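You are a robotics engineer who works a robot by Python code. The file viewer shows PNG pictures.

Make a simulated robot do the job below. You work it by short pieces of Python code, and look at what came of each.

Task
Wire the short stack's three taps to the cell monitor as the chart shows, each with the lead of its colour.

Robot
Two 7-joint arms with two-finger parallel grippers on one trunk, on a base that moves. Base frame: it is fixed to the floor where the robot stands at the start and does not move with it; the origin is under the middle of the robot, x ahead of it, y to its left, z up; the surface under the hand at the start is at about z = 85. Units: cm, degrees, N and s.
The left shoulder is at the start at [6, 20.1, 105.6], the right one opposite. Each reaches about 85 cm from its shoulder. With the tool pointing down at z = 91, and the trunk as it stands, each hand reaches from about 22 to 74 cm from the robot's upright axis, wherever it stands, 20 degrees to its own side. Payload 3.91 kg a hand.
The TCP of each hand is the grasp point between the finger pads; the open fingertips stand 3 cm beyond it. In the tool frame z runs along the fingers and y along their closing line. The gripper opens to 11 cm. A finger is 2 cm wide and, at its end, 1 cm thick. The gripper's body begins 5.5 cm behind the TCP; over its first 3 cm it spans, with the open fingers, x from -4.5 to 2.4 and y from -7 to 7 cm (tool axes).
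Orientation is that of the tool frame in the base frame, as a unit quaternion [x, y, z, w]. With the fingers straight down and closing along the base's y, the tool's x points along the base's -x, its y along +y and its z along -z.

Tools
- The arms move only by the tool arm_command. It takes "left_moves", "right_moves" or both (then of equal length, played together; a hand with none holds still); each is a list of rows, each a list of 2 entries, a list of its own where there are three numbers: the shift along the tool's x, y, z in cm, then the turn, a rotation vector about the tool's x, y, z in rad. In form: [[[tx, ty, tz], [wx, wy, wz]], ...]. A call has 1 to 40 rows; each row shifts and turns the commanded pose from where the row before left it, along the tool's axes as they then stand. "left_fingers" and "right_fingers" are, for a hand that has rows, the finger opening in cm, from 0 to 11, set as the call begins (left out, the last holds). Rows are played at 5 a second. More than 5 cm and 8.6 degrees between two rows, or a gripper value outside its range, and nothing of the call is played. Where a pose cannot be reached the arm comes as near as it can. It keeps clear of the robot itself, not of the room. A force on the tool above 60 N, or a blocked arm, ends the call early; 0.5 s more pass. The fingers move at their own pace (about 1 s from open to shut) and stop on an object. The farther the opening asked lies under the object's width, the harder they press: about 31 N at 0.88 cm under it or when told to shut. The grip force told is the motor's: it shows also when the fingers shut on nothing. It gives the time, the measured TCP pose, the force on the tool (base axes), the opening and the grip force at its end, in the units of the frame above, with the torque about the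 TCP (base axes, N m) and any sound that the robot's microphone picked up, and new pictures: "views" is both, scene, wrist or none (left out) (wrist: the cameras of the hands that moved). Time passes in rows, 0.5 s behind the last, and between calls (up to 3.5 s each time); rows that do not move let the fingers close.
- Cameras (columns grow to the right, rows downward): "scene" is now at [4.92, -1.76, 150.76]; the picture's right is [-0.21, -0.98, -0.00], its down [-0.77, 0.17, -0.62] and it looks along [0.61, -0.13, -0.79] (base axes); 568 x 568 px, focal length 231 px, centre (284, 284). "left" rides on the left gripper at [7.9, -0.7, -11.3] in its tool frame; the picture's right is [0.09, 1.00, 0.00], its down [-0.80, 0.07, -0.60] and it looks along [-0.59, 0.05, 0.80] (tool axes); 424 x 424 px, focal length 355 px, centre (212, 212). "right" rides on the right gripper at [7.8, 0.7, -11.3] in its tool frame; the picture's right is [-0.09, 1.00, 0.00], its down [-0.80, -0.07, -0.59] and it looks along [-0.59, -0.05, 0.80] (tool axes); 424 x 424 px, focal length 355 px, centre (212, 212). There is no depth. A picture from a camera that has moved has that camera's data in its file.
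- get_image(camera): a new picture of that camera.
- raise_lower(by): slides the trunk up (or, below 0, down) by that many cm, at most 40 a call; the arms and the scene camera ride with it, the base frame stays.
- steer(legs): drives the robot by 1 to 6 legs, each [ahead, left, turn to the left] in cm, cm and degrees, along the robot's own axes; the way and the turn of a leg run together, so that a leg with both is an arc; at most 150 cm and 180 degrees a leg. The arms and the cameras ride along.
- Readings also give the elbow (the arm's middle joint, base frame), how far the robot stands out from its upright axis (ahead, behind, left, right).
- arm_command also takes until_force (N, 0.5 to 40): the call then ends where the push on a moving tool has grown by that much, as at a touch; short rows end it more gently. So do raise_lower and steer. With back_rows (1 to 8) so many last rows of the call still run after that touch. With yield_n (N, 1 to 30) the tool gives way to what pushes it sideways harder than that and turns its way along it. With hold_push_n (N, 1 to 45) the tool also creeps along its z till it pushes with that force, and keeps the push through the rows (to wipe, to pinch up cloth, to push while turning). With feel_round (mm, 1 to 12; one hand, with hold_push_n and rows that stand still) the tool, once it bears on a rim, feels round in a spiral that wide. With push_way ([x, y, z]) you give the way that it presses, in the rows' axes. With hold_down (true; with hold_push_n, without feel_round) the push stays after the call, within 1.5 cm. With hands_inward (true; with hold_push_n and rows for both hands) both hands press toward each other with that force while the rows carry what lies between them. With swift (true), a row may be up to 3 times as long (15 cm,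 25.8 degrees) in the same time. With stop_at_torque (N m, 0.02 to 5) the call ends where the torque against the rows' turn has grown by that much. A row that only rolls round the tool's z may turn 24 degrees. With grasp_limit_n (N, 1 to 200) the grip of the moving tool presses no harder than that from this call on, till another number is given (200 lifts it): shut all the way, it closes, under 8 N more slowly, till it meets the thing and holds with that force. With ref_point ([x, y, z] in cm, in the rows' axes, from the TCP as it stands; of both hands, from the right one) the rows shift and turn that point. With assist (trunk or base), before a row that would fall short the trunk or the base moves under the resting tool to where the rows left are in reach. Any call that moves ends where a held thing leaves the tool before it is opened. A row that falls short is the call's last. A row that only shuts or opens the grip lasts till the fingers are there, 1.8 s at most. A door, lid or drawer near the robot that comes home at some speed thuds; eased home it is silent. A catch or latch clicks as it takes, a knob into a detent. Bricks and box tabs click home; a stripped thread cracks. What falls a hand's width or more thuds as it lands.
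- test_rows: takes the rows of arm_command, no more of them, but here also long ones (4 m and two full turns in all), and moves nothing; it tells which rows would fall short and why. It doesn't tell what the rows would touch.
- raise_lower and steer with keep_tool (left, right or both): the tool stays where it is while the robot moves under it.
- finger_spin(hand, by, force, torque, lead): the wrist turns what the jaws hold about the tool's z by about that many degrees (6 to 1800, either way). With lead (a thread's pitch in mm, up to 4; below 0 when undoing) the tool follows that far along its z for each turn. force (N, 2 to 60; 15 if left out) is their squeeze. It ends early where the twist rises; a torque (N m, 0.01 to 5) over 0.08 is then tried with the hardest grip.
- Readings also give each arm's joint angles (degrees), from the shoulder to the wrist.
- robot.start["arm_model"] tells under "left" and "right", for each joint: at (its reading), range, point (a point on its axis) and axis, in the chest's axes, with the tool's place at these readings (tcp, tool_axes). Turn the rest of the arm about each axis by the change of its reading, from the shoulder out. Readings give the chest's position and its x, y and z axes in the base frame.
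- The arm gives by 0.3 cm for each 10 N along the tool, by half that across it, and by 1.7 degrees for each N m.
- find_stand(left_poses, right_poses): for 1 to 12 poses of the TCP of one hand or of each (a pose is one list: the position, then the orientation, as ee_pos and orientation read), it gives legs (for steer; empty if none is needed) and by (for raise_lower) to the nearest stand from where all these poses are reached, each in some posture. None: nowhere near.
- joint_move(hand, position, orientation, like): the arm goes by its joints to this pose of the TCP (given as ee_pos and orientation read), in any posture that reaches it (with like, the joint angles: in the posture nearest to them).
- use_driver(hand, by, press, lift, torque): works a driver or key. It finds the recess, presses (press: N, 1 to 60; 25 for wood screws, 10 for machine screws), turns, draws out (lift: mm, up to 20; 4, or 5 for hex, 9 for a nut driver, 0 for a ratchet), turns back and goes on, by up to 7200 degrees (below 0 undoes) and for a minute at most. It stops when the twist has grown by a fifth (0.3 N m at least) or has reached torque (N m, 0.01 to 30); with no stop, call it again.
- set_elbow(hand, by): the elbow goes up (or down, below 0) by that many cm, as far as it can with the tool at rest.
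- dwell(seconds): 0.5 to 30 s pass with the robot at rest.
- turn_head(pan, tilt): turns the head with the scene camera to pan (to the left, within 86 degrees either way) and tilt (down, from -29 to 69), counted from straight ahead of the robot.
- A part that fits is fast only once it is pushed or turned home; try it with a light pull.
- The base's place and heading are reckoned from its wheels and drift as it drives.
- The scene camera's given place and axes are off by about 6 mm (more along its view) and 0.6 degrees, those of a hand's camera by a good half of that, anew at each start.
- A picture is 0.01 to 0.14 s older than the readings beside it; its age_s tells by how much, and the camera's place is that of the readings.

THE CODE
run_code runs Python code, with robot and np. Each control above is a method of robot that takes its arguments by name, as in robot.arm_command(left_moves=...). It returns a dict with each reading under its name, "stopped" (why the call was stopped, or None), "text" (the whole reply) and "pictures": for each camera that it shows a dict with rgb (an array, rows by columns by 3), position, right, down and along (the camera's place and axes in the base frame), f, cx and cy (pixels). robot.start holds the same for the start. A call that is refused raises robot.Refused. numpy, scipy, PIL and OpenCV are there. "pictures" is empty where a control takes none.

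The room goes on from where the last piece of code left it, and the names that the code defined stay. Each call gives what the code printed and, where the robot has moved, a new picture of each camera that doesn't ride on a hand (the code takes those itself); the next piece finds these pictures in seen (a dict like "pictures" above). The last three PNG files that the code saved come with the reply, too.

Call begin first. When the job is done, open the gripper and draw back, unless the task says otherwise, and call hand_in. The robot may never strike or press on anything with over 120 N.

Request:
begin()

```text
The code runs in /workdir/runs/start0.
clock: 0.0
left_ee_pos: [37.33, 4.92, 115.9]
left_orientation: [-0.001, 1.0, 0.0, -0.001]
left_contact_force: [0.1, -0.1, -0.1]
left_moment: [0.01, 0.01, -0.03]
left_grip_width: 10.99
left_grip_force: 0.0
left_joint angles: [-30.4, 17.3, 10.3, 88.8, -18.2, 87.8, 43.6]
left_elbow: [14.84, 26.71, 137.71]
right_ee_pos: [36.79, -35.88, 120.31]
right_orientation: [0.0, 1.0, 0.001, 0.0]
right_contact_force: [-0.2, 0.6, 0.2]
right_moment: [0.01, 0.01, 0.0]
right_grip_width: 11.01
right_grip_force: 0.0
right_joint angles: [52.5, -0.2, 47.5, 81.3, -20.0, 96.6, -7.8]
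right_elbow: [5.87, -31.82, 137.33]
trunk travel left (down, up): [-50.0, 9.0]
robot x, y, heading: [0.06, -0.07, 0.2]
stands out: [42.7, 28.7, 33.8, 42.9]
chest position: [0.09, -0.18, 105.61]
chest axes: [[1.0, 0.0, -0.0012], [0.0, 1.0, 0.0006], [0.0012, -0.0006, 1.0]]
head pan, tilt: [-12.2, 51.7]
at 0 s; pictures: scene
```

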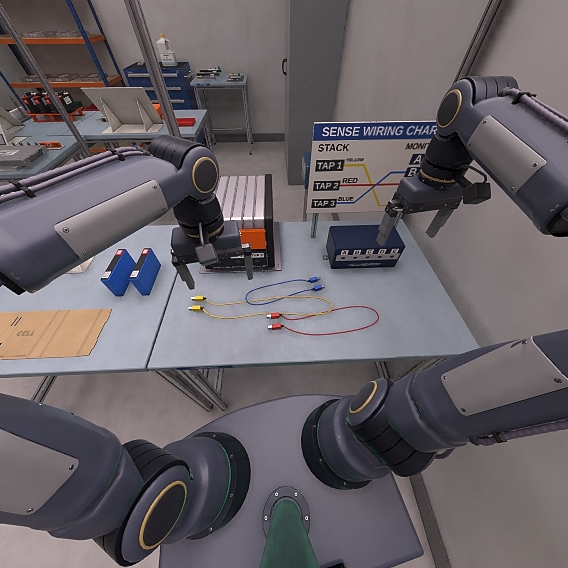

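```python
from PIL import Image
import json
print(robot.start.keys())
print(robot.start['arm_model'])
def save(p,name,scale=2,crop=None):
    im=Image.fromarray(np.asarray(p['rgb']).astype(np.uint8))
    if crop: im=im.crop(crop)
    im=im.resize((int(im.width*scale),int(im.height*scale)),Image.LANCZOS)
    im.save(name)
l=robot.get_image(camera='left'); r=robot.get_image(camera='right')
print(l['text'])
save(l['pictures']['left'],'l.png'); save(r['pictures']['right'],'r.png')
s=robot.start['pictures']['scene']
save(s,'s.png',4,(170,100,450,360))
print({k:v for k,v in s.items() if k!='rgb'})
```

```text
dict_keys(['stopped', 'text', 'clock', 'left_ee_pos', 'left_orientation', 'left_contact_force', 'left_moment', 'left_grip_width', 'left_grip_force', 'left_joint angles', 'left_elbow', 'right_ee_pos', 'right_orientation', 'right_contact_force', 'right_moment', 'right_grip_width', 'right_grip_force', 'right_joint angles', 'right_elbow', 'trunk travel left (down, up)', 'robot x, y, heading', 'stands out', 'chest position', 'chest axes', 'head pan, tilt', 'pictures', 'arm_model'])
{'left': {'at': [-30.43, 17.3, 10.35, 88.77, -18.16, 87.8, 43.56], 'range': [[-129.0, 129.0], [-84.0, 118.0], [-147.0, 147.0], [2.0, 152.0], [-164.0, 164.0], [-115.0, 115.0], [-172.0, 172.0]], 'point': [[5.89, 14.68, -15.1], [5.87, 20.2, 0.02], [8.46, 22.09, 9.64], [14.49, 26.51, 32.09], [21.73, 19.63, 31.72], [37.09, 5.02, 30.94], [37.1, 5.02, 23.94]], 'axis': [[-0.0012, 0.3435, 0.9392], [0.5069, 0.8098, -0.2955], [-0.2552, -0.1864, -0.9488], [0.6466, 0.6967, -0.3108], [-0.7242, 0.6886, 0.0368], [0.6891, 0.7247, 0.0006], [-0.0016, 0.0007, 1.0]], 'slides': [False, False, False, False, False, False, False], 'tcp': [37.12, 5.01, 10.44], 'tool_axes': [[-1.0, -0.0001, -0.0016], [-0.0001, 1.0, -0.0007],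 [0.0016, -0.0007, -1.0]]}, 'right': {'at': [52.51, -0.18, 47.45, 81.27, -19.95, 96.58, -7.76], 'range': [[-129.0, 129.0], [-84.0, 118.0], [-147.0, 147.0], [2.0, 152.0], [-164.0, 164.0], [-115.0, 115.0], [-172.0, 172.0]], 'point': [[5.89, -14.57, -15.08], [5.87, -20.08, 0.04], [5.84, -23.53, 9.58], [5.76, -31.57, 31.83], [15.59, -32.91, 32.99], [36.47, -35.76, 35.45], [36.48, -35.76, 28.45]], 'axis': [[0.0012, 0.3423, -0.9396], [0.7932, 0.5718, 0.2093], [-0.0031, -0.34, 0.9404], [0.0878, 0.9367, 0.339], [0.9841, -0.1343, 0.1161], [0.1352, 0.9908, 0.0001], [0.0016, -0.0002, -1.0]], 'slides': [False, False, False, False, False, False, False], 'tcp': [36.5, -35.76, 14.95], 'tool_axes': [[-1.0, 0.0003, -0.0016], [0.0003, 1.0, -0.0002], [0.0016, -0.0002, -1.0]]}}
taken
{'position': array([  4.92,  -1.76, 150.76]), 'right': array([-2.119e-01, -9.773e-01, -3.000e-04]), 'down': array([-0.7673,  0.1666, -0.6193]), 'along': array([ 0.6053, -0.131 , -0.7851]), 'f': 230.6, 'cx': 284.0, 'cy': 284.0, 'age_s': 0.046}
at 0 s; pictures: l.png, r.png, s.png
```

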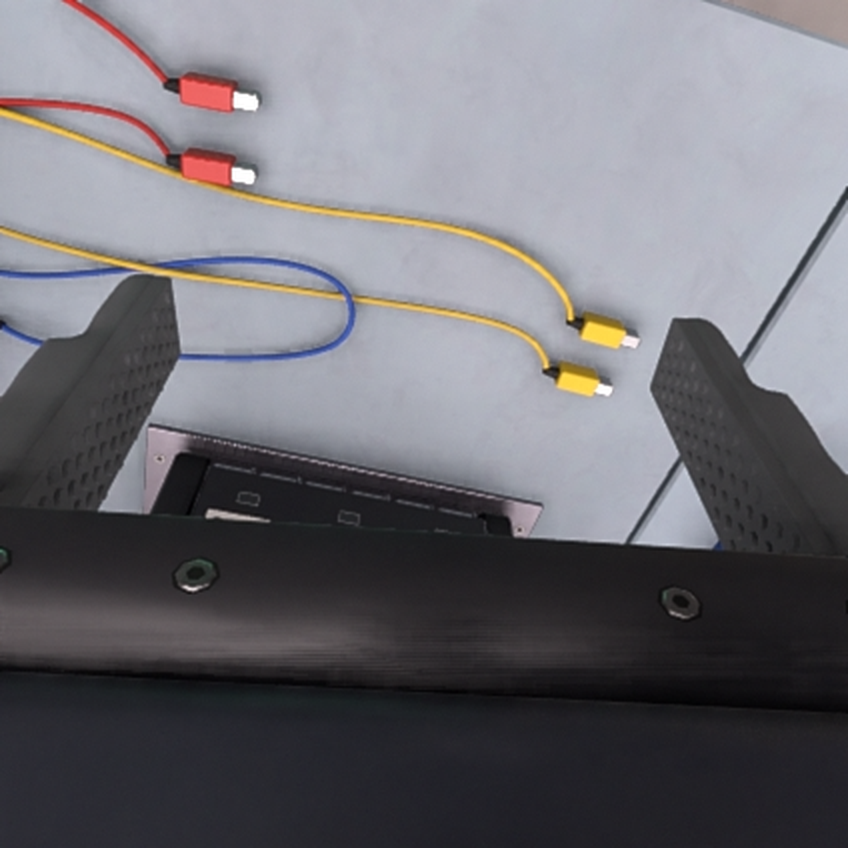

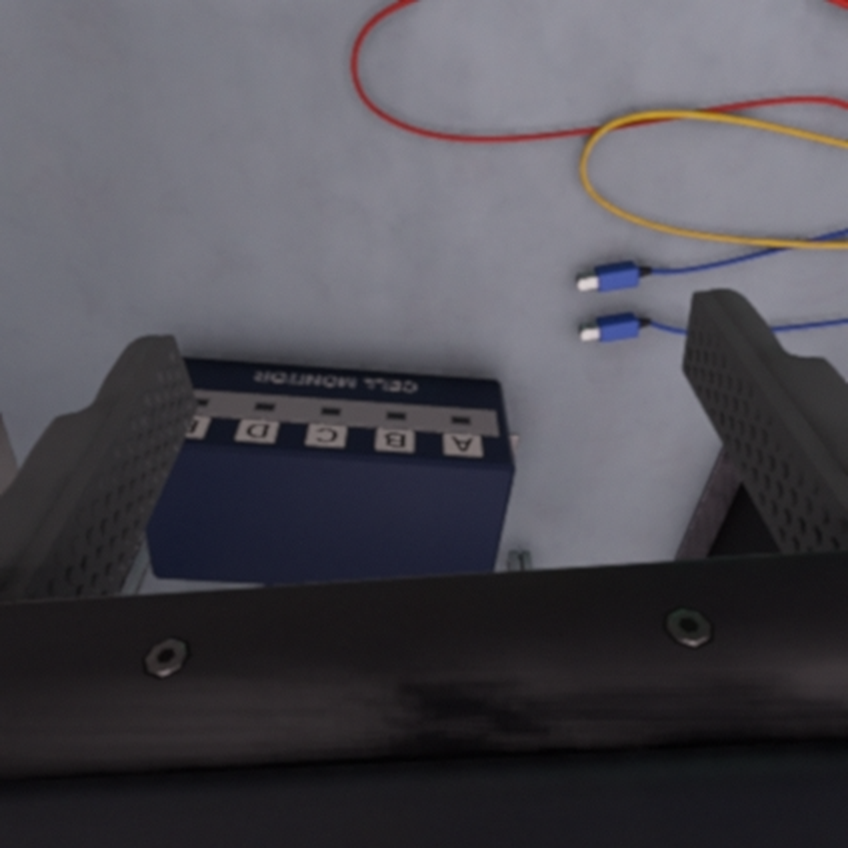

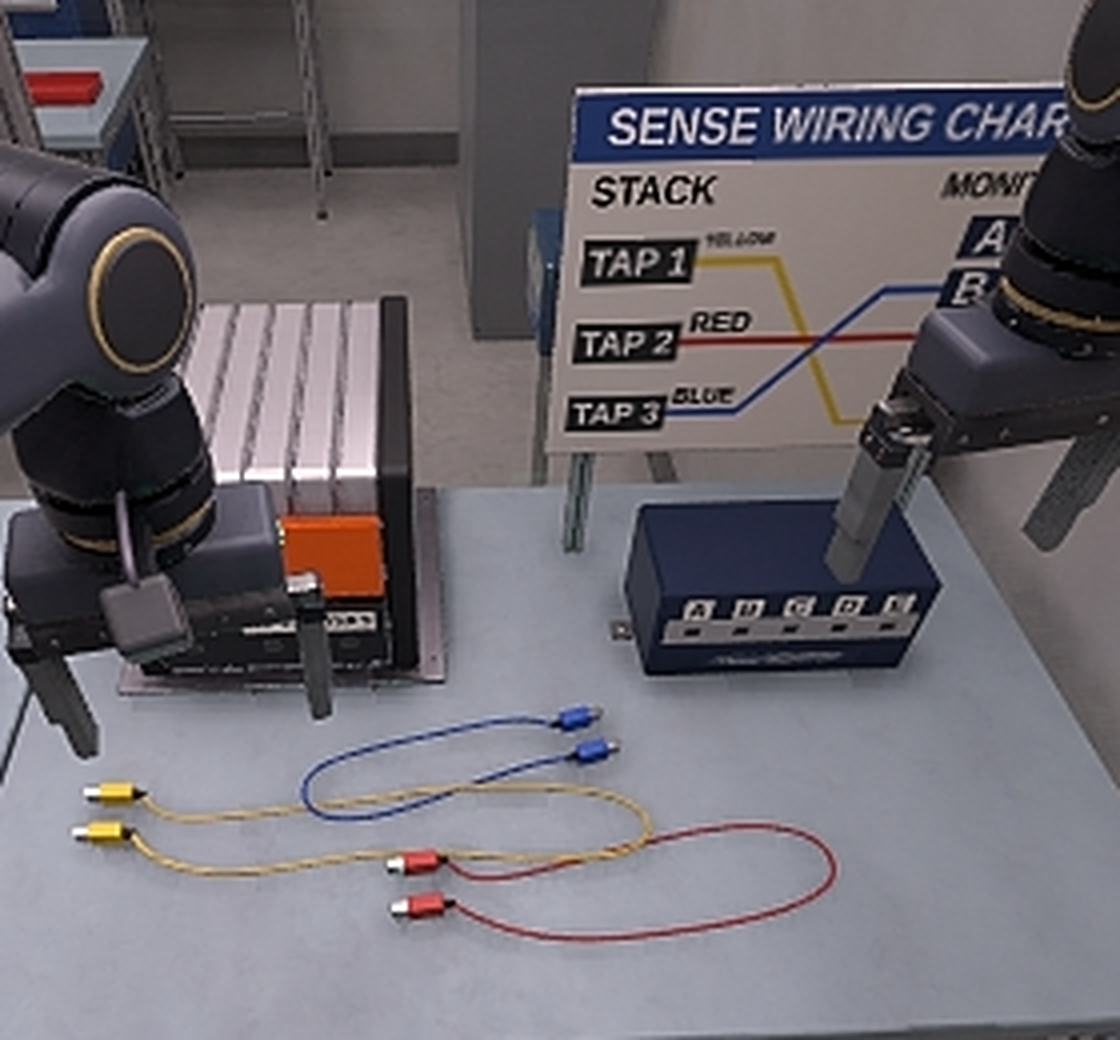

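```python
from scipy.spatial.transform import Rotation as Rot
import cv2
np.set_printoptions(precision=2,suppress=True)
def ray(p,u,v):
    d=np.array(p['along'])+np.array(p['right'])*(u-p['cx'])/p['f']+np.array(p['down'])*(v-p['cy'])/p['f']
    return np.array(p['position']),d/np.linalg.norm(d)
def onz(p,u,v,z):
    o,d=ray(p,u,v); return o+d*(z-o[2])/d[2]
def proj(p,X):
    d=np.array(X,float)-np.array(p['position']); a=d@np.array(p['along'])
    return np.array([p['cx']+p['f']*(d@np.array(p['right']))/a,p['cy']+p['f']*(d@np.array(p['down']))/a])
def tri(obs):
    A=np.zeros((3,3));b=np.zeros(3)
    for p,u,v in obs:
        o,d=ray(p,u,v);M=np.eye(3)-np.outer(d,d);A+=M;b+=M@o
    X=np.linalg.solve(A,b)
    return X,[proj(p,X)-np.array([u,v]) for p,u,v in obs]
L0=l['pictures']['left'];R0=r['pictures']['right'];S0=s
def sp(x,y): return (170+x/4,100+y/4)
for n,(x,y) in dict(y1=(112,792),y2=(100,831),r1=(420,861),r2=(425,906),b1=(577,717),b2=(594,749),monBL=(645,673),monBR=(903,665),stackBL=(120,692),stackBR=(445,680),tabFL=(0,1035),tabFR=(1100,1020)).items():
    print(n,onz(S0,*sp(x,y),85.5 if n[0] in 'yrb' else 85))
print(tri([(S0,*sp(112,792)),(L0,578/2,380/2)]))
print(tri([(S0,*sp(100,831)),(L0,604/2,331/2)]))
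print(tri([(S0,*sp(420,861)),(L0,206/2,168/2)]))
print(tri([(S0,*sp(577,717)),(R0,618/2,327/2)]))
for n,a,b in [('A',(693,632),(461,420)),('B',(741,631),(396,415)),('C',(791,629),(331,411)),('D',(840,628),(265,406)),('E',(888,627),(203,402))]:
    print(n,tri([(S0,*sp(*a)),(R0,b[0]/2,b[1]/2)]))
```

```text
y1 [55.52 17.57 85.5 ]
y2 [51.67 18.49 85.5 ]
r1 [43.19 -7.04 85.5 ]
r2 [39.1  -6.66 85.5 ]
b1 [ 55.05 -23.95  85.5 ]
b2 [ 51.18 -24.36  85.5 ]
monBL [ 59.3  -32.09  85.  ]
monBR [ 55.   -56.81  85.  ]
stackBL [67.52 17.13 85.  ]
stackBR [ 62.49 -13.15  85.  ]
tabFL [35.7  25.34 85.  ]
tabFR [ 19.82 -53.1   85.  ]
(array([55.68, 17.64, 85.3 ]), [array([-0.07, -0.02]), array([-0.14, -0.06])])
(array([51.33, 18.33, 85.98]), [array([ 0.01, -0.  ]), array([0.04, 0.02])])
(array([43.09, -7.  , 85.62]), [array([-0.07,  0.08]), array([-0.24,  0.19])])
(array([ 54.68, -23.67,  86.29]), [array([-0.23, -0.5 ]), array([-0.44, -1.24])])
A (array([ 58.58, -35.36,  90.84]), [array([-0.21, -0.55]), array([-0.42, -1.37])])
B (array([ 58.1 , -39.94,  90.41]), [array([-0.19, -0.44]), array([-0.37, -1.08])])
C (array([ 57.31, -44.48,  90.46]), [array([-0.21, -0.42]), array([-0.41, -1.05])])
D (array([ 56.68, -49.13,  90.19]), [array([-0.21, -0.36]), array([-0.42, -0.91])])
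E (array([ 55.78, -53.36,  90.36]), [array([-0.34, -0.48]), array([-0.7 , -1.26])])
at 0 s; pictures: none, as the robot has not moved
```

```python
state={'last':robot.start}
def upd(r):
    if 'left_ee_pos' in r: state['last']=r
    return r
def pose(h):
    r=state['last']; return np.array(r[h+'_ee_pos'],float),Rot.from_quat(r[h+'_orientation'])
DOWN=Rot.from_quat([0,1,0,0])
def ori(yaw=0,pitch=0,roll=0):
    # yaw about base z; pitch>0: fingers tilt forward (toward +x after yaw)
    return Rot.from_euler('z',yaw,degrees=True)*Rot.from_euler('y',-pitch,degrees=True)*DOWN*Rot.from_euler('z',roll,degrees=True)
def mkrows(p0,R0,p1,R1,step=3.0,ang=6.0,n=None):
    p1=np.array(p1,float)
    rv=(R0.inv()*R1).as_rotvec()
    if n is None: n=max(1,int(np.ceil(np.linalg.norm(p1-p0)/step)),int(np.ceil(np.degrees(np.linalg.norm(rv))/ang)))
    rows=[];R=R0
    for i in range(n):
        rows.append([list(map(float,R.inv().apply((p1-p0)/n))),list(map(float,rv/n))])
        R=R*Rot.from_rotvec(rv/n)
    return rows
def brief(r,hs=('left','right')):
    for h in hs:
        print(h,np.array(r[h+'_ee_pos']),np.round(r[h+'_orientation'],3).tolist(),'F',np.array(r[h+'_contact_force']),'M',np.array(r[h+'_moment']),'w',r[h+'_grip_width'],'gf',r[h+'_grip_force'])
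    ex=[ln for ln in r['text'].split('\n') if not any(ln.startswith(k) for k in ('left_','right_','clock','trunk travel','robot x','stands out','chest','head pan'))]
    print('t',r['clock'],'stopped:',r['stopped'],ex)
def goto(h,p,R=None,step=3.0,ang=6.0,fingers=None,quiet=False,**kw):
    p0,R0=pose(h)
    if R is None: R=R0
    rows=mkrows(p0,R0,p,R,step,ang)
    while rows:
        a={h+'_moves':rows[:40]}; rows=rows[40:]
        if fingers is not None: a[h+'_fingers']=fingers
        r=upd(robot.arm_command(**a,**kw))
        if r['stopped']: break
    if not quiet: brief(r,(h,))
    return r
def test(h,p,R):
    p0,R0=pose(h)
    print(robot.test_rows(**{h+'_moves':mkrows(p0,R0,p,R,6,12)})['text'])
def pic(c):
    return robot.get_image(camera=c)['pictures'][c]
def show(p,name,scale=2,crop=None,flip=False):
    im=Image.fromarray(np.asarray(p['rgb']).astype(np.uint8))
    if crop: im=im.crop(crop)
    im=im.resize((int(im.width*scale),int(im.height*scale)),Image.BICUBIC)
    if flip: im=im.rotate(180)
    im.save(name)
test('right',[42,-41,103],ori(-10,35))
test('left',[48,5,103],ori(-10,35))
```

```text
every row is in reach
every row is in reach
at 0 s; pictures: scene
```

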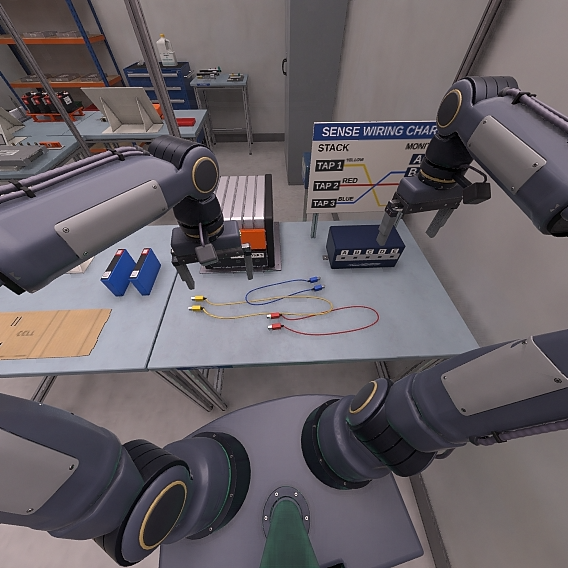

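```python
print(onz(S0,478,347,85),onz(S0,403,220,85))
goto('right',[42,-41,108],ori(-10,40))
goto('left',[48,5,103],ori(-10,30))
R1=pic('right');L1=pic('left')
show(R1,'r.png',2.4,flip=True);show(L1,'l.png',2.4,flip=True)
```

```text
[ 19.9  -64.29  85.  ] [ 80.92 -74.83  85.  ]
right [ 42.11 -41.01 108.04] [0.081, 0.937, -0.029, 0.34] F [-0.2 -0.3 -0.2] M [ 0.01 -0.01 -0.01] w 11.01 gf 0.0
t 2.6 stopped: None ["right joints allow a turn about the tool's z of: [250.0, -150.0]"]
left [ 48.09   5.03 103.22] [0.082, 0.962, -0.023, 0.259] F [ 0.4  0.3 -0.2] M [ 0.01 -0.02 -0.01] w 10.99 gf 0.1
t 4.8 stopped: None ["left joints allow a turn about the tool's z of: [230.0, -210.0]"]
at 5 s; pictures: scene, r.png, l.png
```

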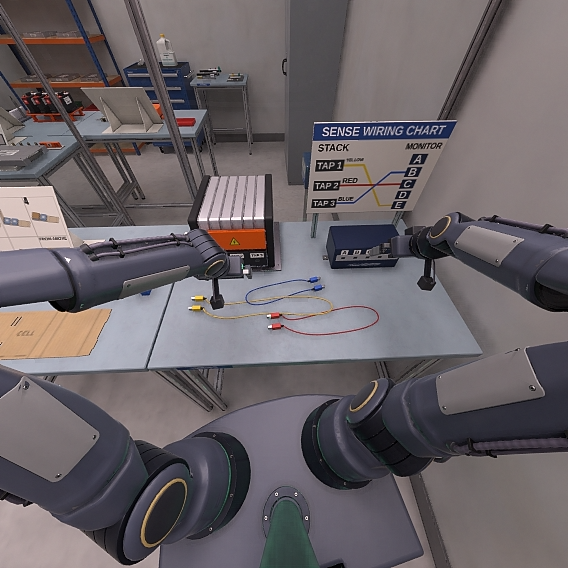

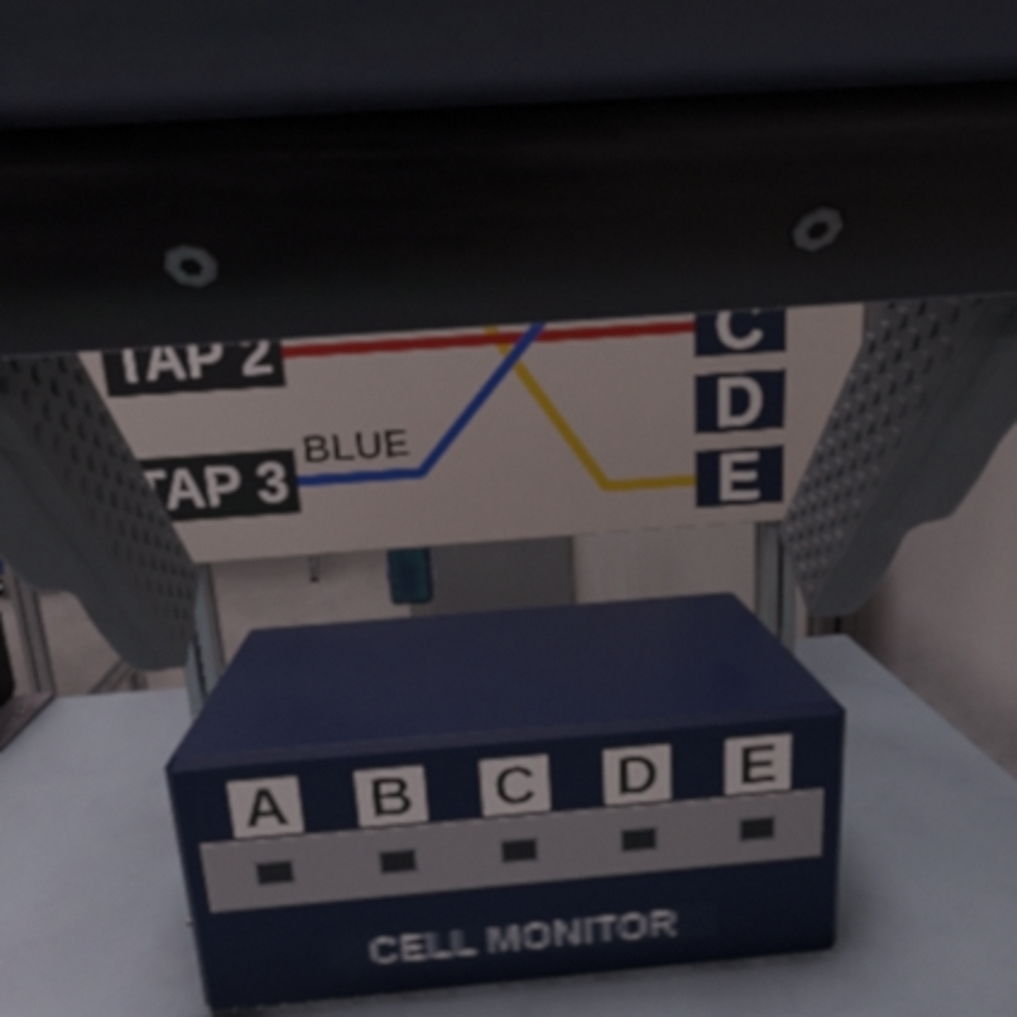

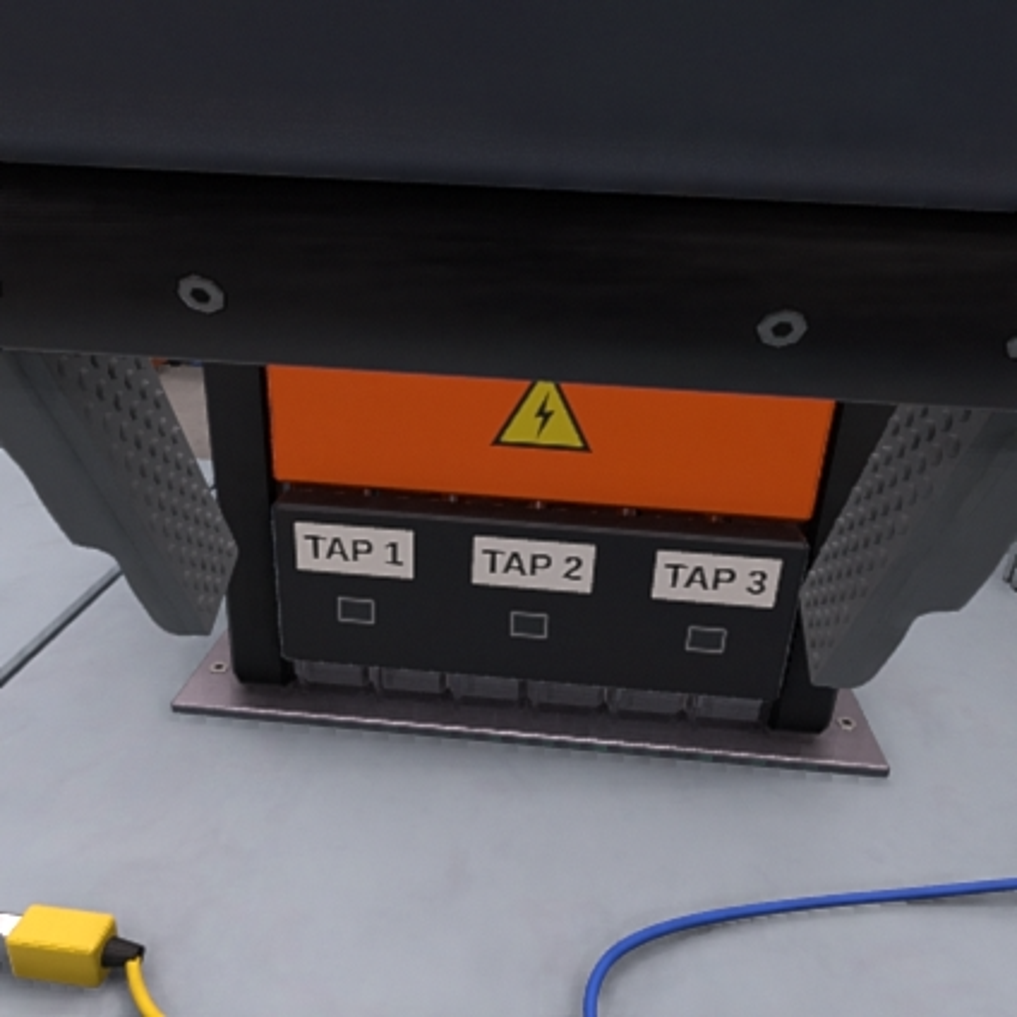

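```python
S1=seen['scene']
show(S1,'s.png',6,(300,115,465,220))
def unflip(x,y,sc=2.4): return (424-x/sc,424-y/sc)
for n,a,b in [('T1',(356,610),(446/2,533/2)),('T2',(529,625),(349/2,518/2)),('T3',(707,639),(248/2,498/2))]:
    print(n,tri([(L1,*unflip(*a)),(L0,*b)]))
for n,a,b in [('A',(275,872),(461,420)),('B',(398,861),(396,415)),('C',(519,850),(331,411)),('D',(639,839),(265,406)),('E',(757,828),(203,402))]:
    print(n,tri([(R1,*unflip(*a)),(R0,b[0]/2,b[1]/2)]))
goto('left',[51,17,93],ori(-10,10))
L2=pic('left');show(L2,'l.png',2.4,flip=True)
```

```text
T1 (array([65.19,  9.16, 91.64]), [array([0.06, 0.01]), array([-0.06, -0.01])])
T2 (array([64.87,  2.29, 91.08]), [array([0.03, 0.03]), array([-0.04, -0.02])])
T3 (array([63.44, -4.63, 91.23]), [array([-0.05, -0.  ]), array([0.02, 0.01])])
A (array([ 58.47, -35.26,  91.31]), [array([-0.66,  0.24]), array([ 0.42, -0.09])])
B (array([ 57.66, -39.77,  91.3 ]), [array([-0.4 ,  0.09]), array([ 0.28, -0.01])])
C (array([ 57.  , -44.29,  91.19]), [array([ 0.01, -0.06]), array([0.02, 0.05])])
D (array([ 56.14, -48.8 ,  91.24]), [array([ 0.48, -0.12]), array([-0.3 ,  0.03])])
E (array([ 55.29, -53.11,  91.33]), [array([ 2.61, -0.08]), array([-1.7 , -0.34])])
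left [51.09 16.89 92.83] [0.09, 0.992, -0.008, 0.088] F [ 0.4  1.  -0.2] M [0.01 0.02 0.01] w 10.99 gf 0.0
t 7.0 stopped: None ["left joints allow a turn about the tool's z of: [210.0, -230.0]"]
at 7 s; pictures: scene, s.png, l.png
```

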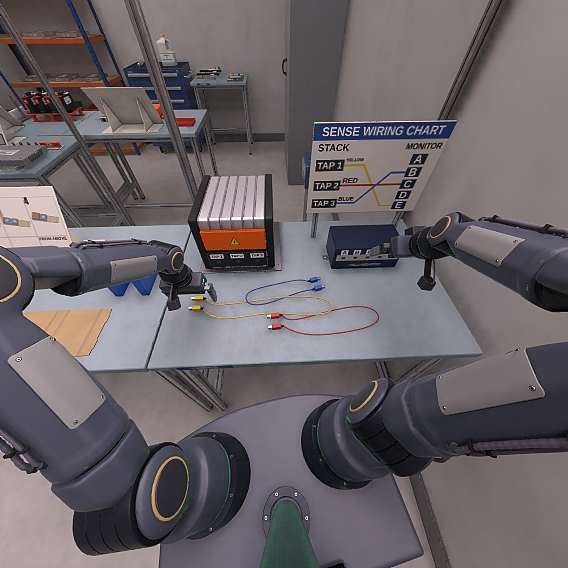

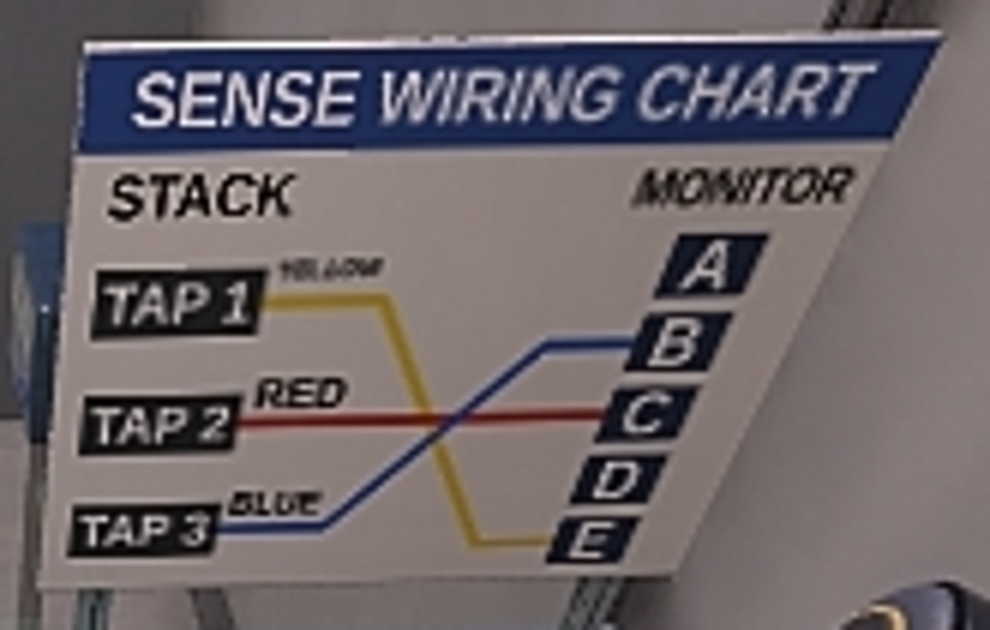

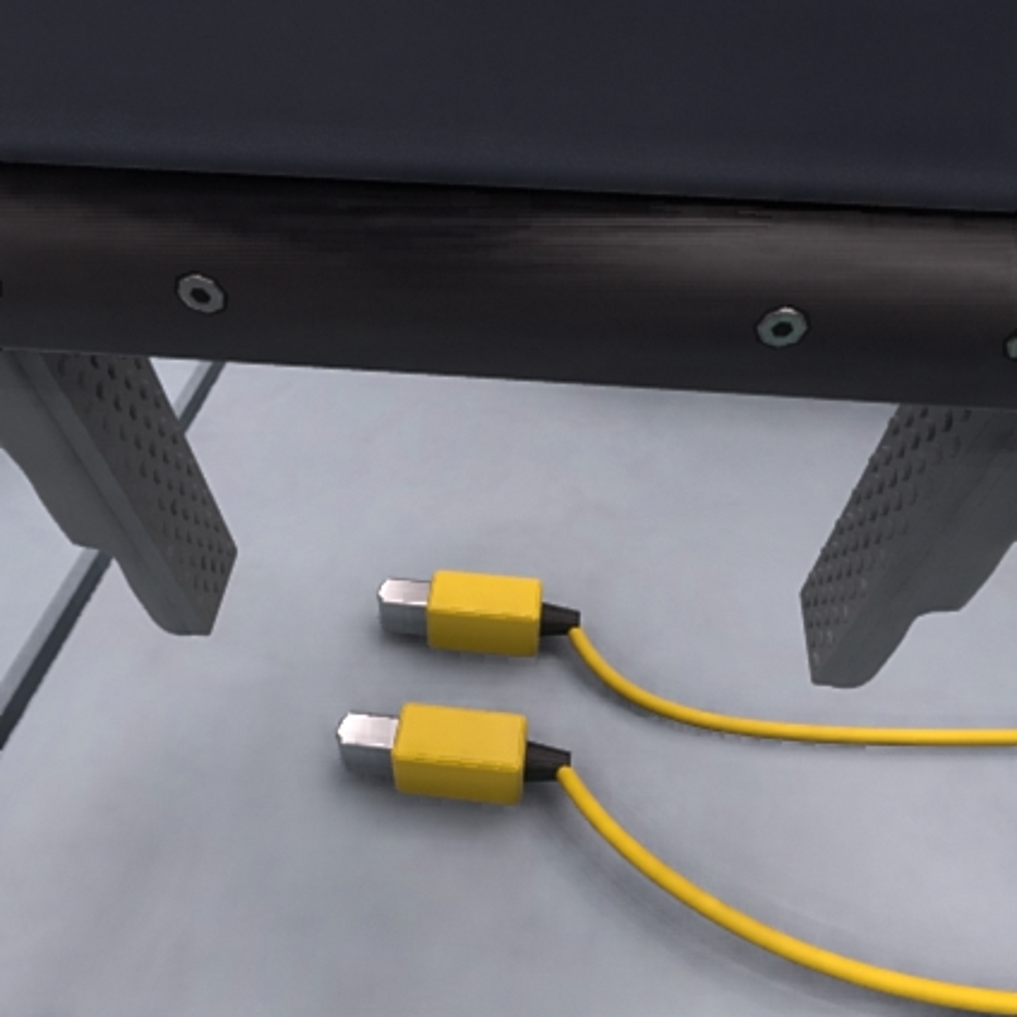

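```python
goto('left',[50,19,92],ori(-45,15))
L3=pic('left')
def zoom(p,name,c,half=50,sc=9,flip=True,marks=None):
    # returns mapping from zoomed px to original px
    u0,v0=int(round(c[0]-half)),int(round(c[1]-half))
    im=Image.fromarray(np.asarray(p['rgb']).astype(np.uint8)).crop((u0,v0,u0+2*half,v0+2*half)).resize((2*half*sc,2*half*sc),Image.BICUBIC)
    if marks is not None:
        from PIL import ImageDraw
        d=ImageDraw.Draw(im)
        for m in marks:
            m=np.array(m,float)
            if m.ndim==1:
                x,y=(m[0]-u0)*sc,(m[1]-v0)*sc; d.ellipse([x-2,y-2,x+2,y+2],fill=(0,255,0))
            else:
                d.line([((a[0]-u0)*sc,(a[1]-v0)*sc) for a in m],fill=(0,255,0),width=1)
    if flip: im=im.rotate(180)
    im.save(name)
    N=2*half*sc
    return (lambda x,y:(u0+(N-x)/sc,v0+(N-y)/sc)) if flip else (lambda x,y:(u0+x/sc,v0+y/sc))
m2=zoom(L2,'a.png',proj(L2,[53.5,18,85.7]),65,8)
m3=zoom(L3,'b.png',proj(L3,[53.5,18,85.7]),65,8)
```

```text
left [50.09 19.01 92.24] [0.381, 0.915, -0.051, 0.121] F [ 0.3  0.5 -0.3] M [-0.04  0.   -0.02] w 10.99 gf 0.0
t 8.7 stopped: None ["left joints allow a turn about the tool's z of: [170.0, -270.0]"]
at 9 s; pictures: scene, a.png, b.png
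```

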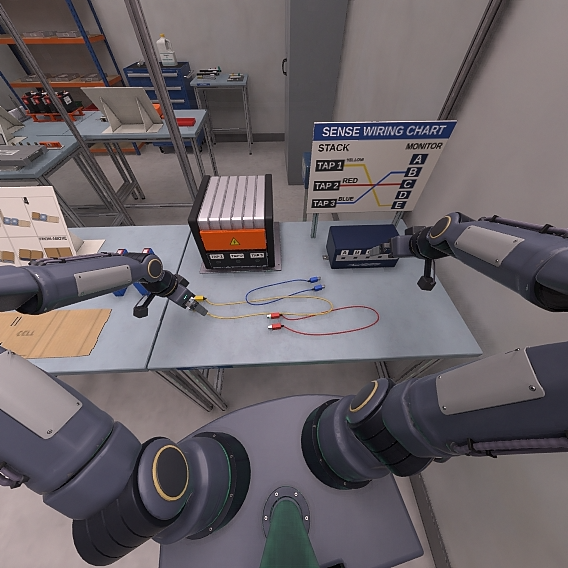

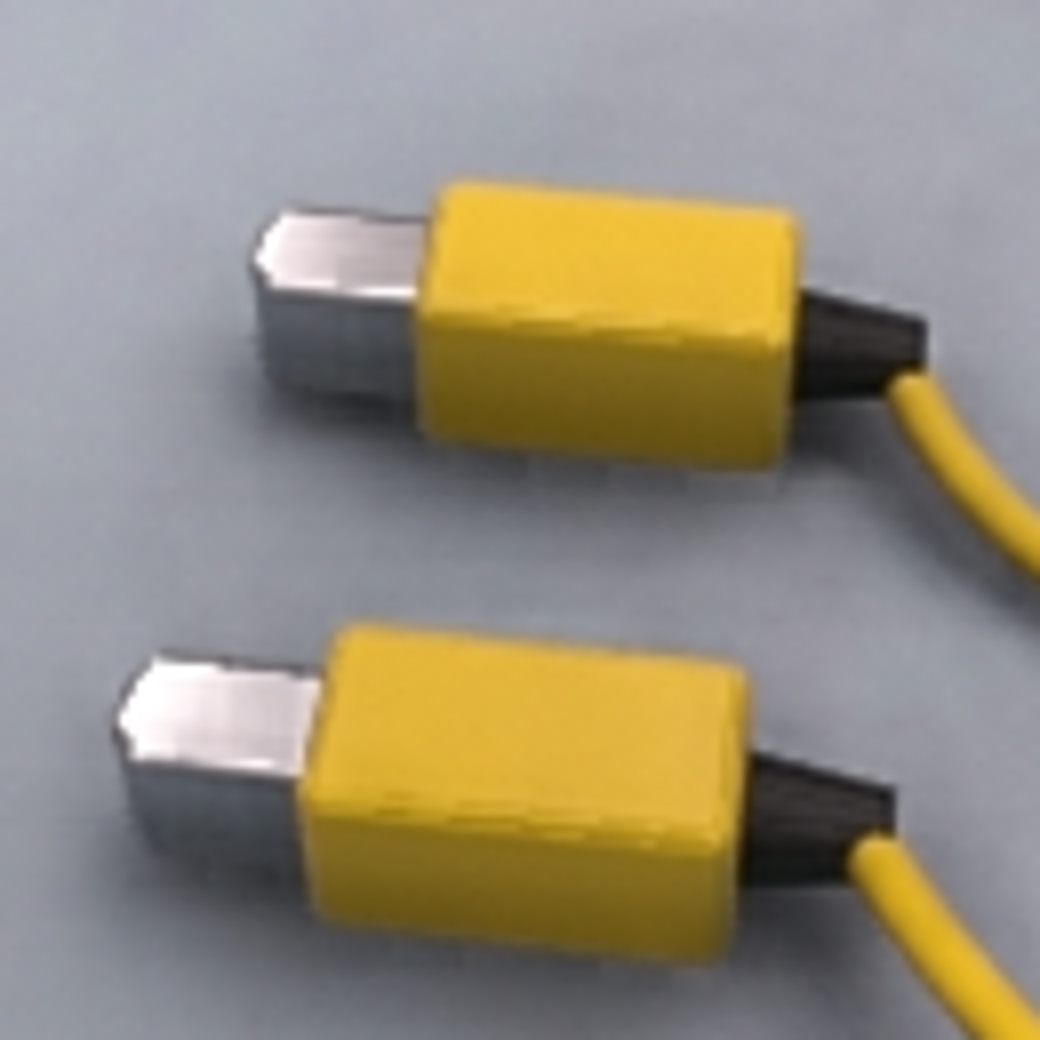

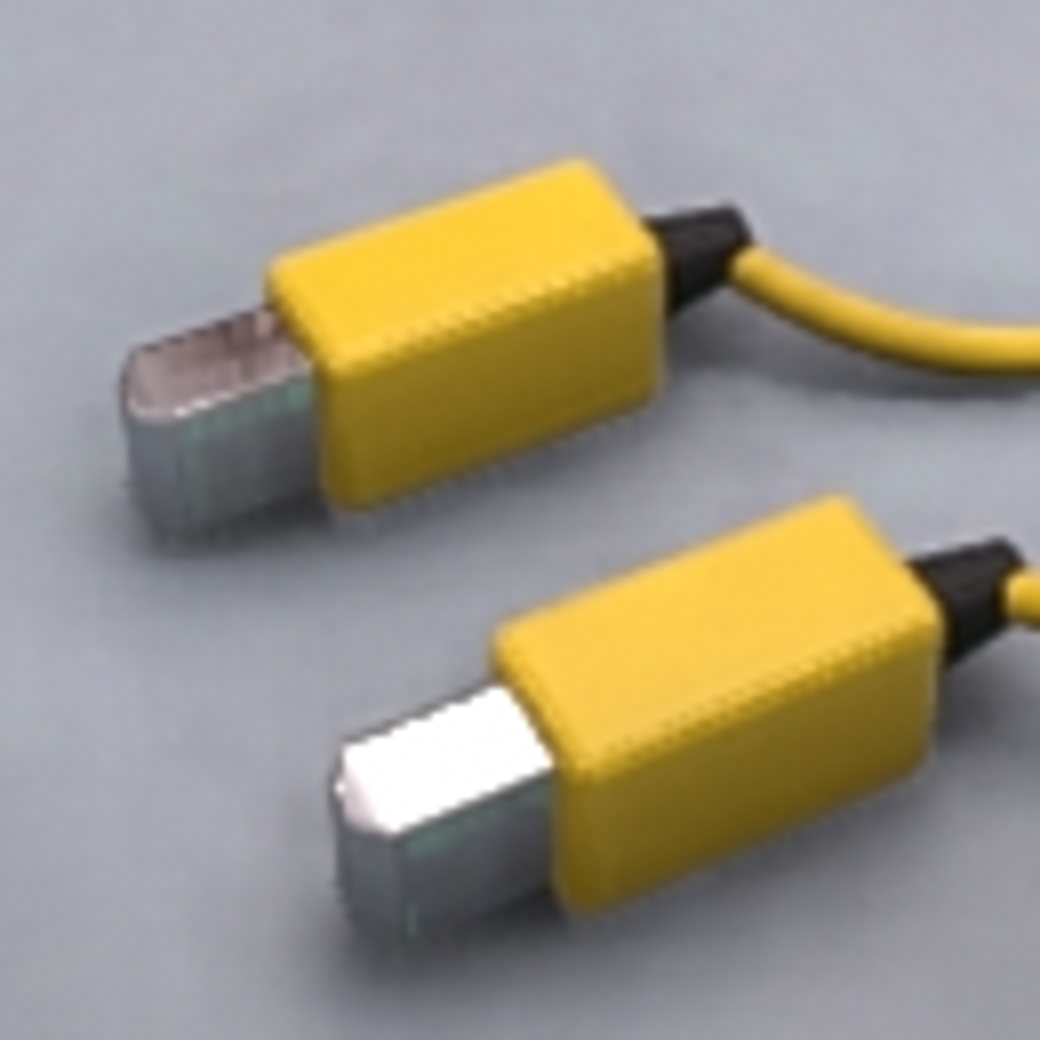

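```python
pts={'near_front_top':((303,797),(580,775)),'near_back_top':((735,848),(942,617)),'far_front_top':((340,625),(490,640)),'far_back_top':((748,668),(842,492)),
'near_front_bot':((318,920),(585,920)),'near_back_bot':((722,966),(932,765)),'tip_near_top':((160,765),(400,835)),'tip_far_top':((165,655),(345,745)),'tip_near_bot':((172,862),(412,940)),
'tip_root_near':((300,778),(552,768)),'tip_end':((115,720),(335,795)),'relief':((893,820),(1018,570))}
P={}
for n,(a,b) in pts.items():
    X,e=tri([(L2,*m2(*a)),(L3,*m3(*b))]);P[n]=X;print(n,X,e)
d=lambda a,b:print(a,b,P[a]-P[b],round(np.linalg.norm(P[a]-P[b]),2))
d('near_front_top','near_back_top');d('near_front_top','far_front_top');d('near_front_top','near_front_bot');d('tip_near_top','tip_far_top');d('tip_near_top','tip_near_bot');d('tip_near_top','tip_root_near')
zoom(L1,'a.png',proj(L1,[64.87,2.29,91.08]),20,20)
zoom(R1,'b.png',proj(R1,[57,-44.3,91.2]),20,20)
print(np.linalg.norm(L1['position']-np.array([64.87,2.29,91.08])),np.linalg.norm(R1['position']-np.array([57,-44.3,91.2])))
```

```text
near_front_top [50.89 19.47 86.59] [array([0.  , 0.13]), array([-0.08, -0.1 ])]
near_back_top [50.38 16.8  86.53] [array([0.06, 0.76]), array([-0.4 , -0.57])]
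far_front_top [52.15 19.23 86.55] [array([-0.01, -0.12]), array([0.06, 0.11])]
far_back_top [51.61 16.58 86.57] [array([0.03, 0.4 ]), array([-0.21, -0.31])]
near_front_bot [50.84 19.48 85.14] [array([0.  , 0.13]), array([-0.08, -0.1 ])]
near_back_bot [50.3  16.85 85.13] [array([0.01, 0.22]), array([-0.12, -0.16])]
tip_near_top [51.48 20.43 86.16] [array([0.02, 0.52]), array([-0.29, -0.44])]
tip_far_top [52.13 20.39 86.41] [array([0.01, 0.17]), array([-0.1 , -0.14])]
tip_near_bot [51.37 20.45 85.17] [array([0.04, 0.87]), array([-0.48, -0.74])]
tip_root_near [51.13 19.5  86.44] [array([0.01, 0.29]), array([-0.16, -0.24])]
tip_end [51.72 20.69 86.47] [array([0.11, 1.7 ]), array([-0.95, -1.46])]
relief [50.73 15.71 85.98] [array([-0.05, -0.46]), array([0.23, 0.35])]
near_front_top near_back_top [0.51 2.67 0.06] 2.72
near_front_top far_front_top [-1.26  0.24  0.04] 1.28
near_front_top near_front_bot [ 0.05 -0.01  1.45] 1.45
tip_near_top tip_far_top [-0.65  0.04 -0.25] 0.69
tip_near_top tip_near_bot [ 0.11 -0.03  1.  ] 1.0
tip_near_top tip_root_near [ 0.35  0.93 -0.28] 1.03
34.570919860483905 35.116918999251624
at 9 s; pictures: a.png, b.png
```

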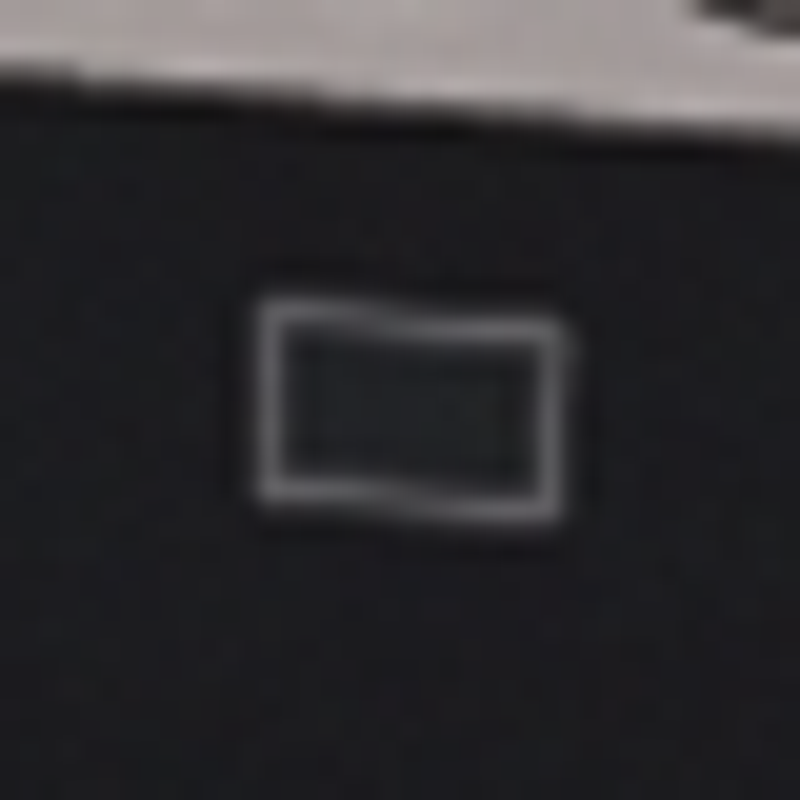

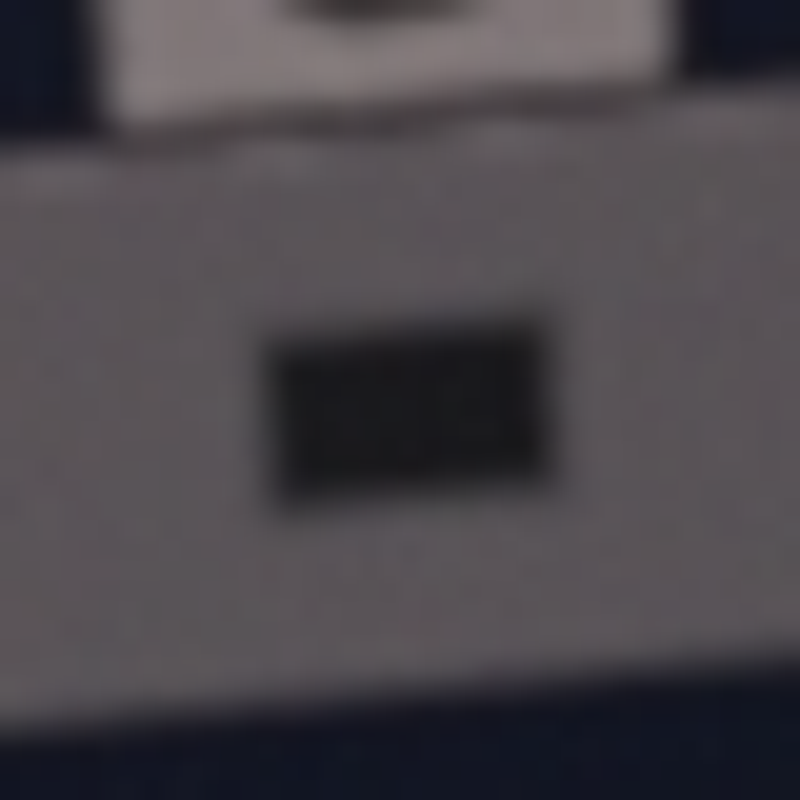

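```python
YAW=-10.0
U=np.array([np.cos(np.radians(YAW)),np.sin(np.radians(YAW)),0]); V=np.array([-U[1],U[0],0]); Z=np.array([0,0,1.])
T2=np.array([64.6,2.3,91.2]); C=np.array([57,-44.3,91.2])
goto('left',[50,17,98],ori(-30,20),quiet=True)
goto('left',T2-U*7+Z*3,ori(-10,38))
L4=pic('left')
goto('right',C-U*7+Z*3.5,ori(-10,38))
R2=pic('right')
show(L4,'l.png',2.4,flip=True);show(R2,'r.png',2.4,flip=True)
```

```text
left [57.67  3.3  94.47] [0.084, 0.942, -0.029, 0.323] F [ 0.   1.1 -0.5] M [-0.01 -0.02  0.01] w 10.99 gf 0.1
t 12.2 stopped: None ["left joints allow a turn about the tool's z of: [250.0, -220.0]"]
right [ 50.03 -42.89  94.56] [0.082, 0.942, -0.031, 0.325] F [0.9 0.6 0. ] M [-0.02  0.   -0.03] w 11.01 gf 0.1
t 13.9 stopped: None ["right joints allow a turn about the tool's z of: [260.0, -210.0]"]
at 14 s; pictures: scene, l.png, r.png
```

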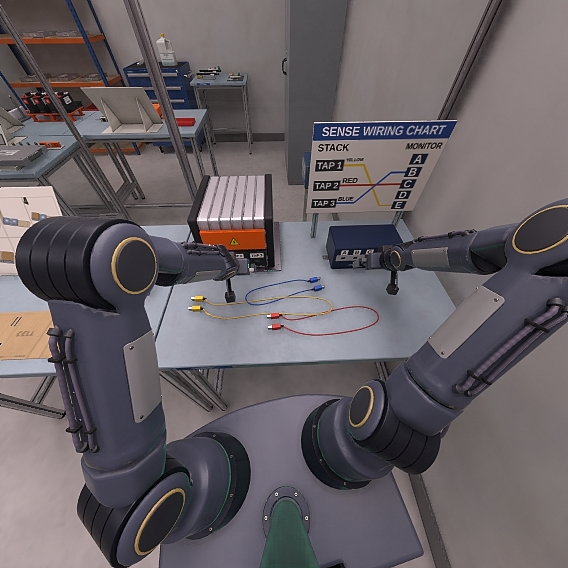

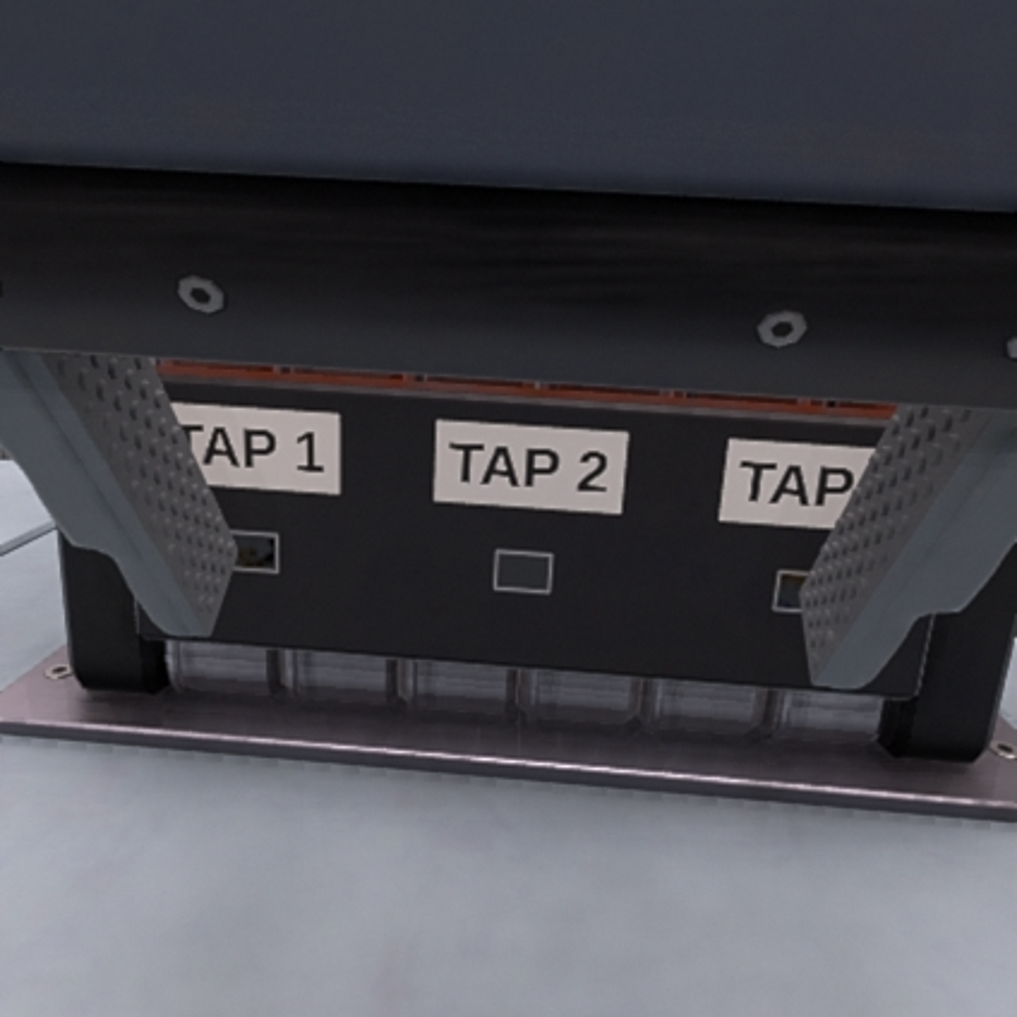

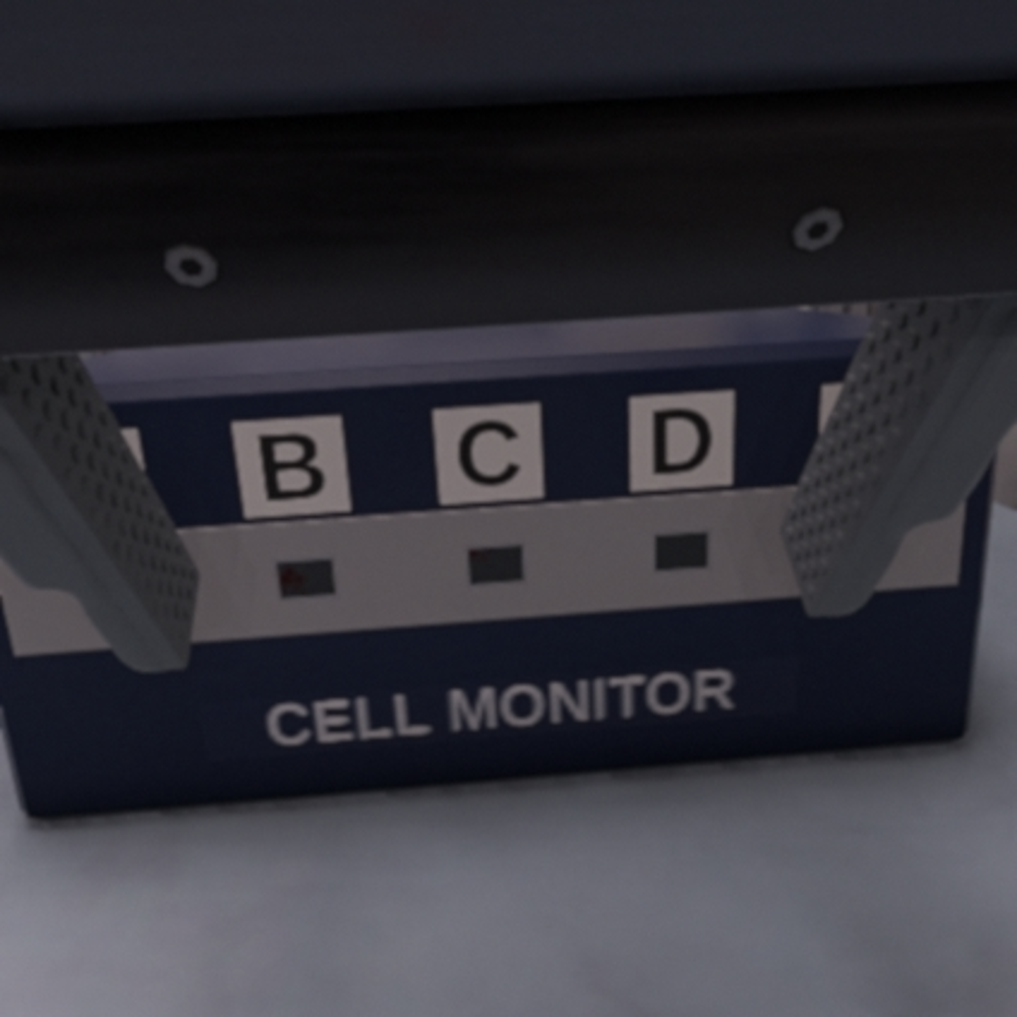

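```python
print(onz(S0,404,472,0),onz(S0,439,567,0), state['last']['right_elbow'], state['last']['left_elbow'],state['last']['stands out'])
goto('left',[42,-5,93],ori(-10,10))
L5=pic('left')
goto('right',[49,-40,99],ori(-10,25),quiet=True)
goto('right',[50.5,-26,93],ori(20,15))
R3=pic('right')
m5=zoom(L5,'a.png',proj(L5,[41,-6.8,85.7]),70,7)
m6=zoom(R3,'b.png',proj(R3,[53,-24,85.7]),70,7)
```

```text
[-10.33 -60.63   0.  ] [-41.79 -58.68   0.  ] [15.76, -37.49, 133.23] [25.04, 14.56, 132.86] [61.4, 28.7, 29.7, 50.0]
left [41.72 -4.93 93.17] [0.086, 0.992, -0.007, 0.09] F [-0.4  0.4 -0.7] M [0.02 0.   0.01] w 10.99 gf 0.1
t 15.8 stopped: None ["left joints allow a turn about the tool's z of: [250.0, -190.0]"]
right [ 50.48 -25.88  92.71] [-0.175, 0.976, 0.023, 0.126] F [-0.2 -0.4  0.1] M [-0.01 -0.04  0.02] w 11.01 gf 0.1
t 18.4 stopped: None ["right joints allow a turn about the tool's z of: [250.0, -190.0]"]
at 18 s; pictures: scene, a.png, b.png
```

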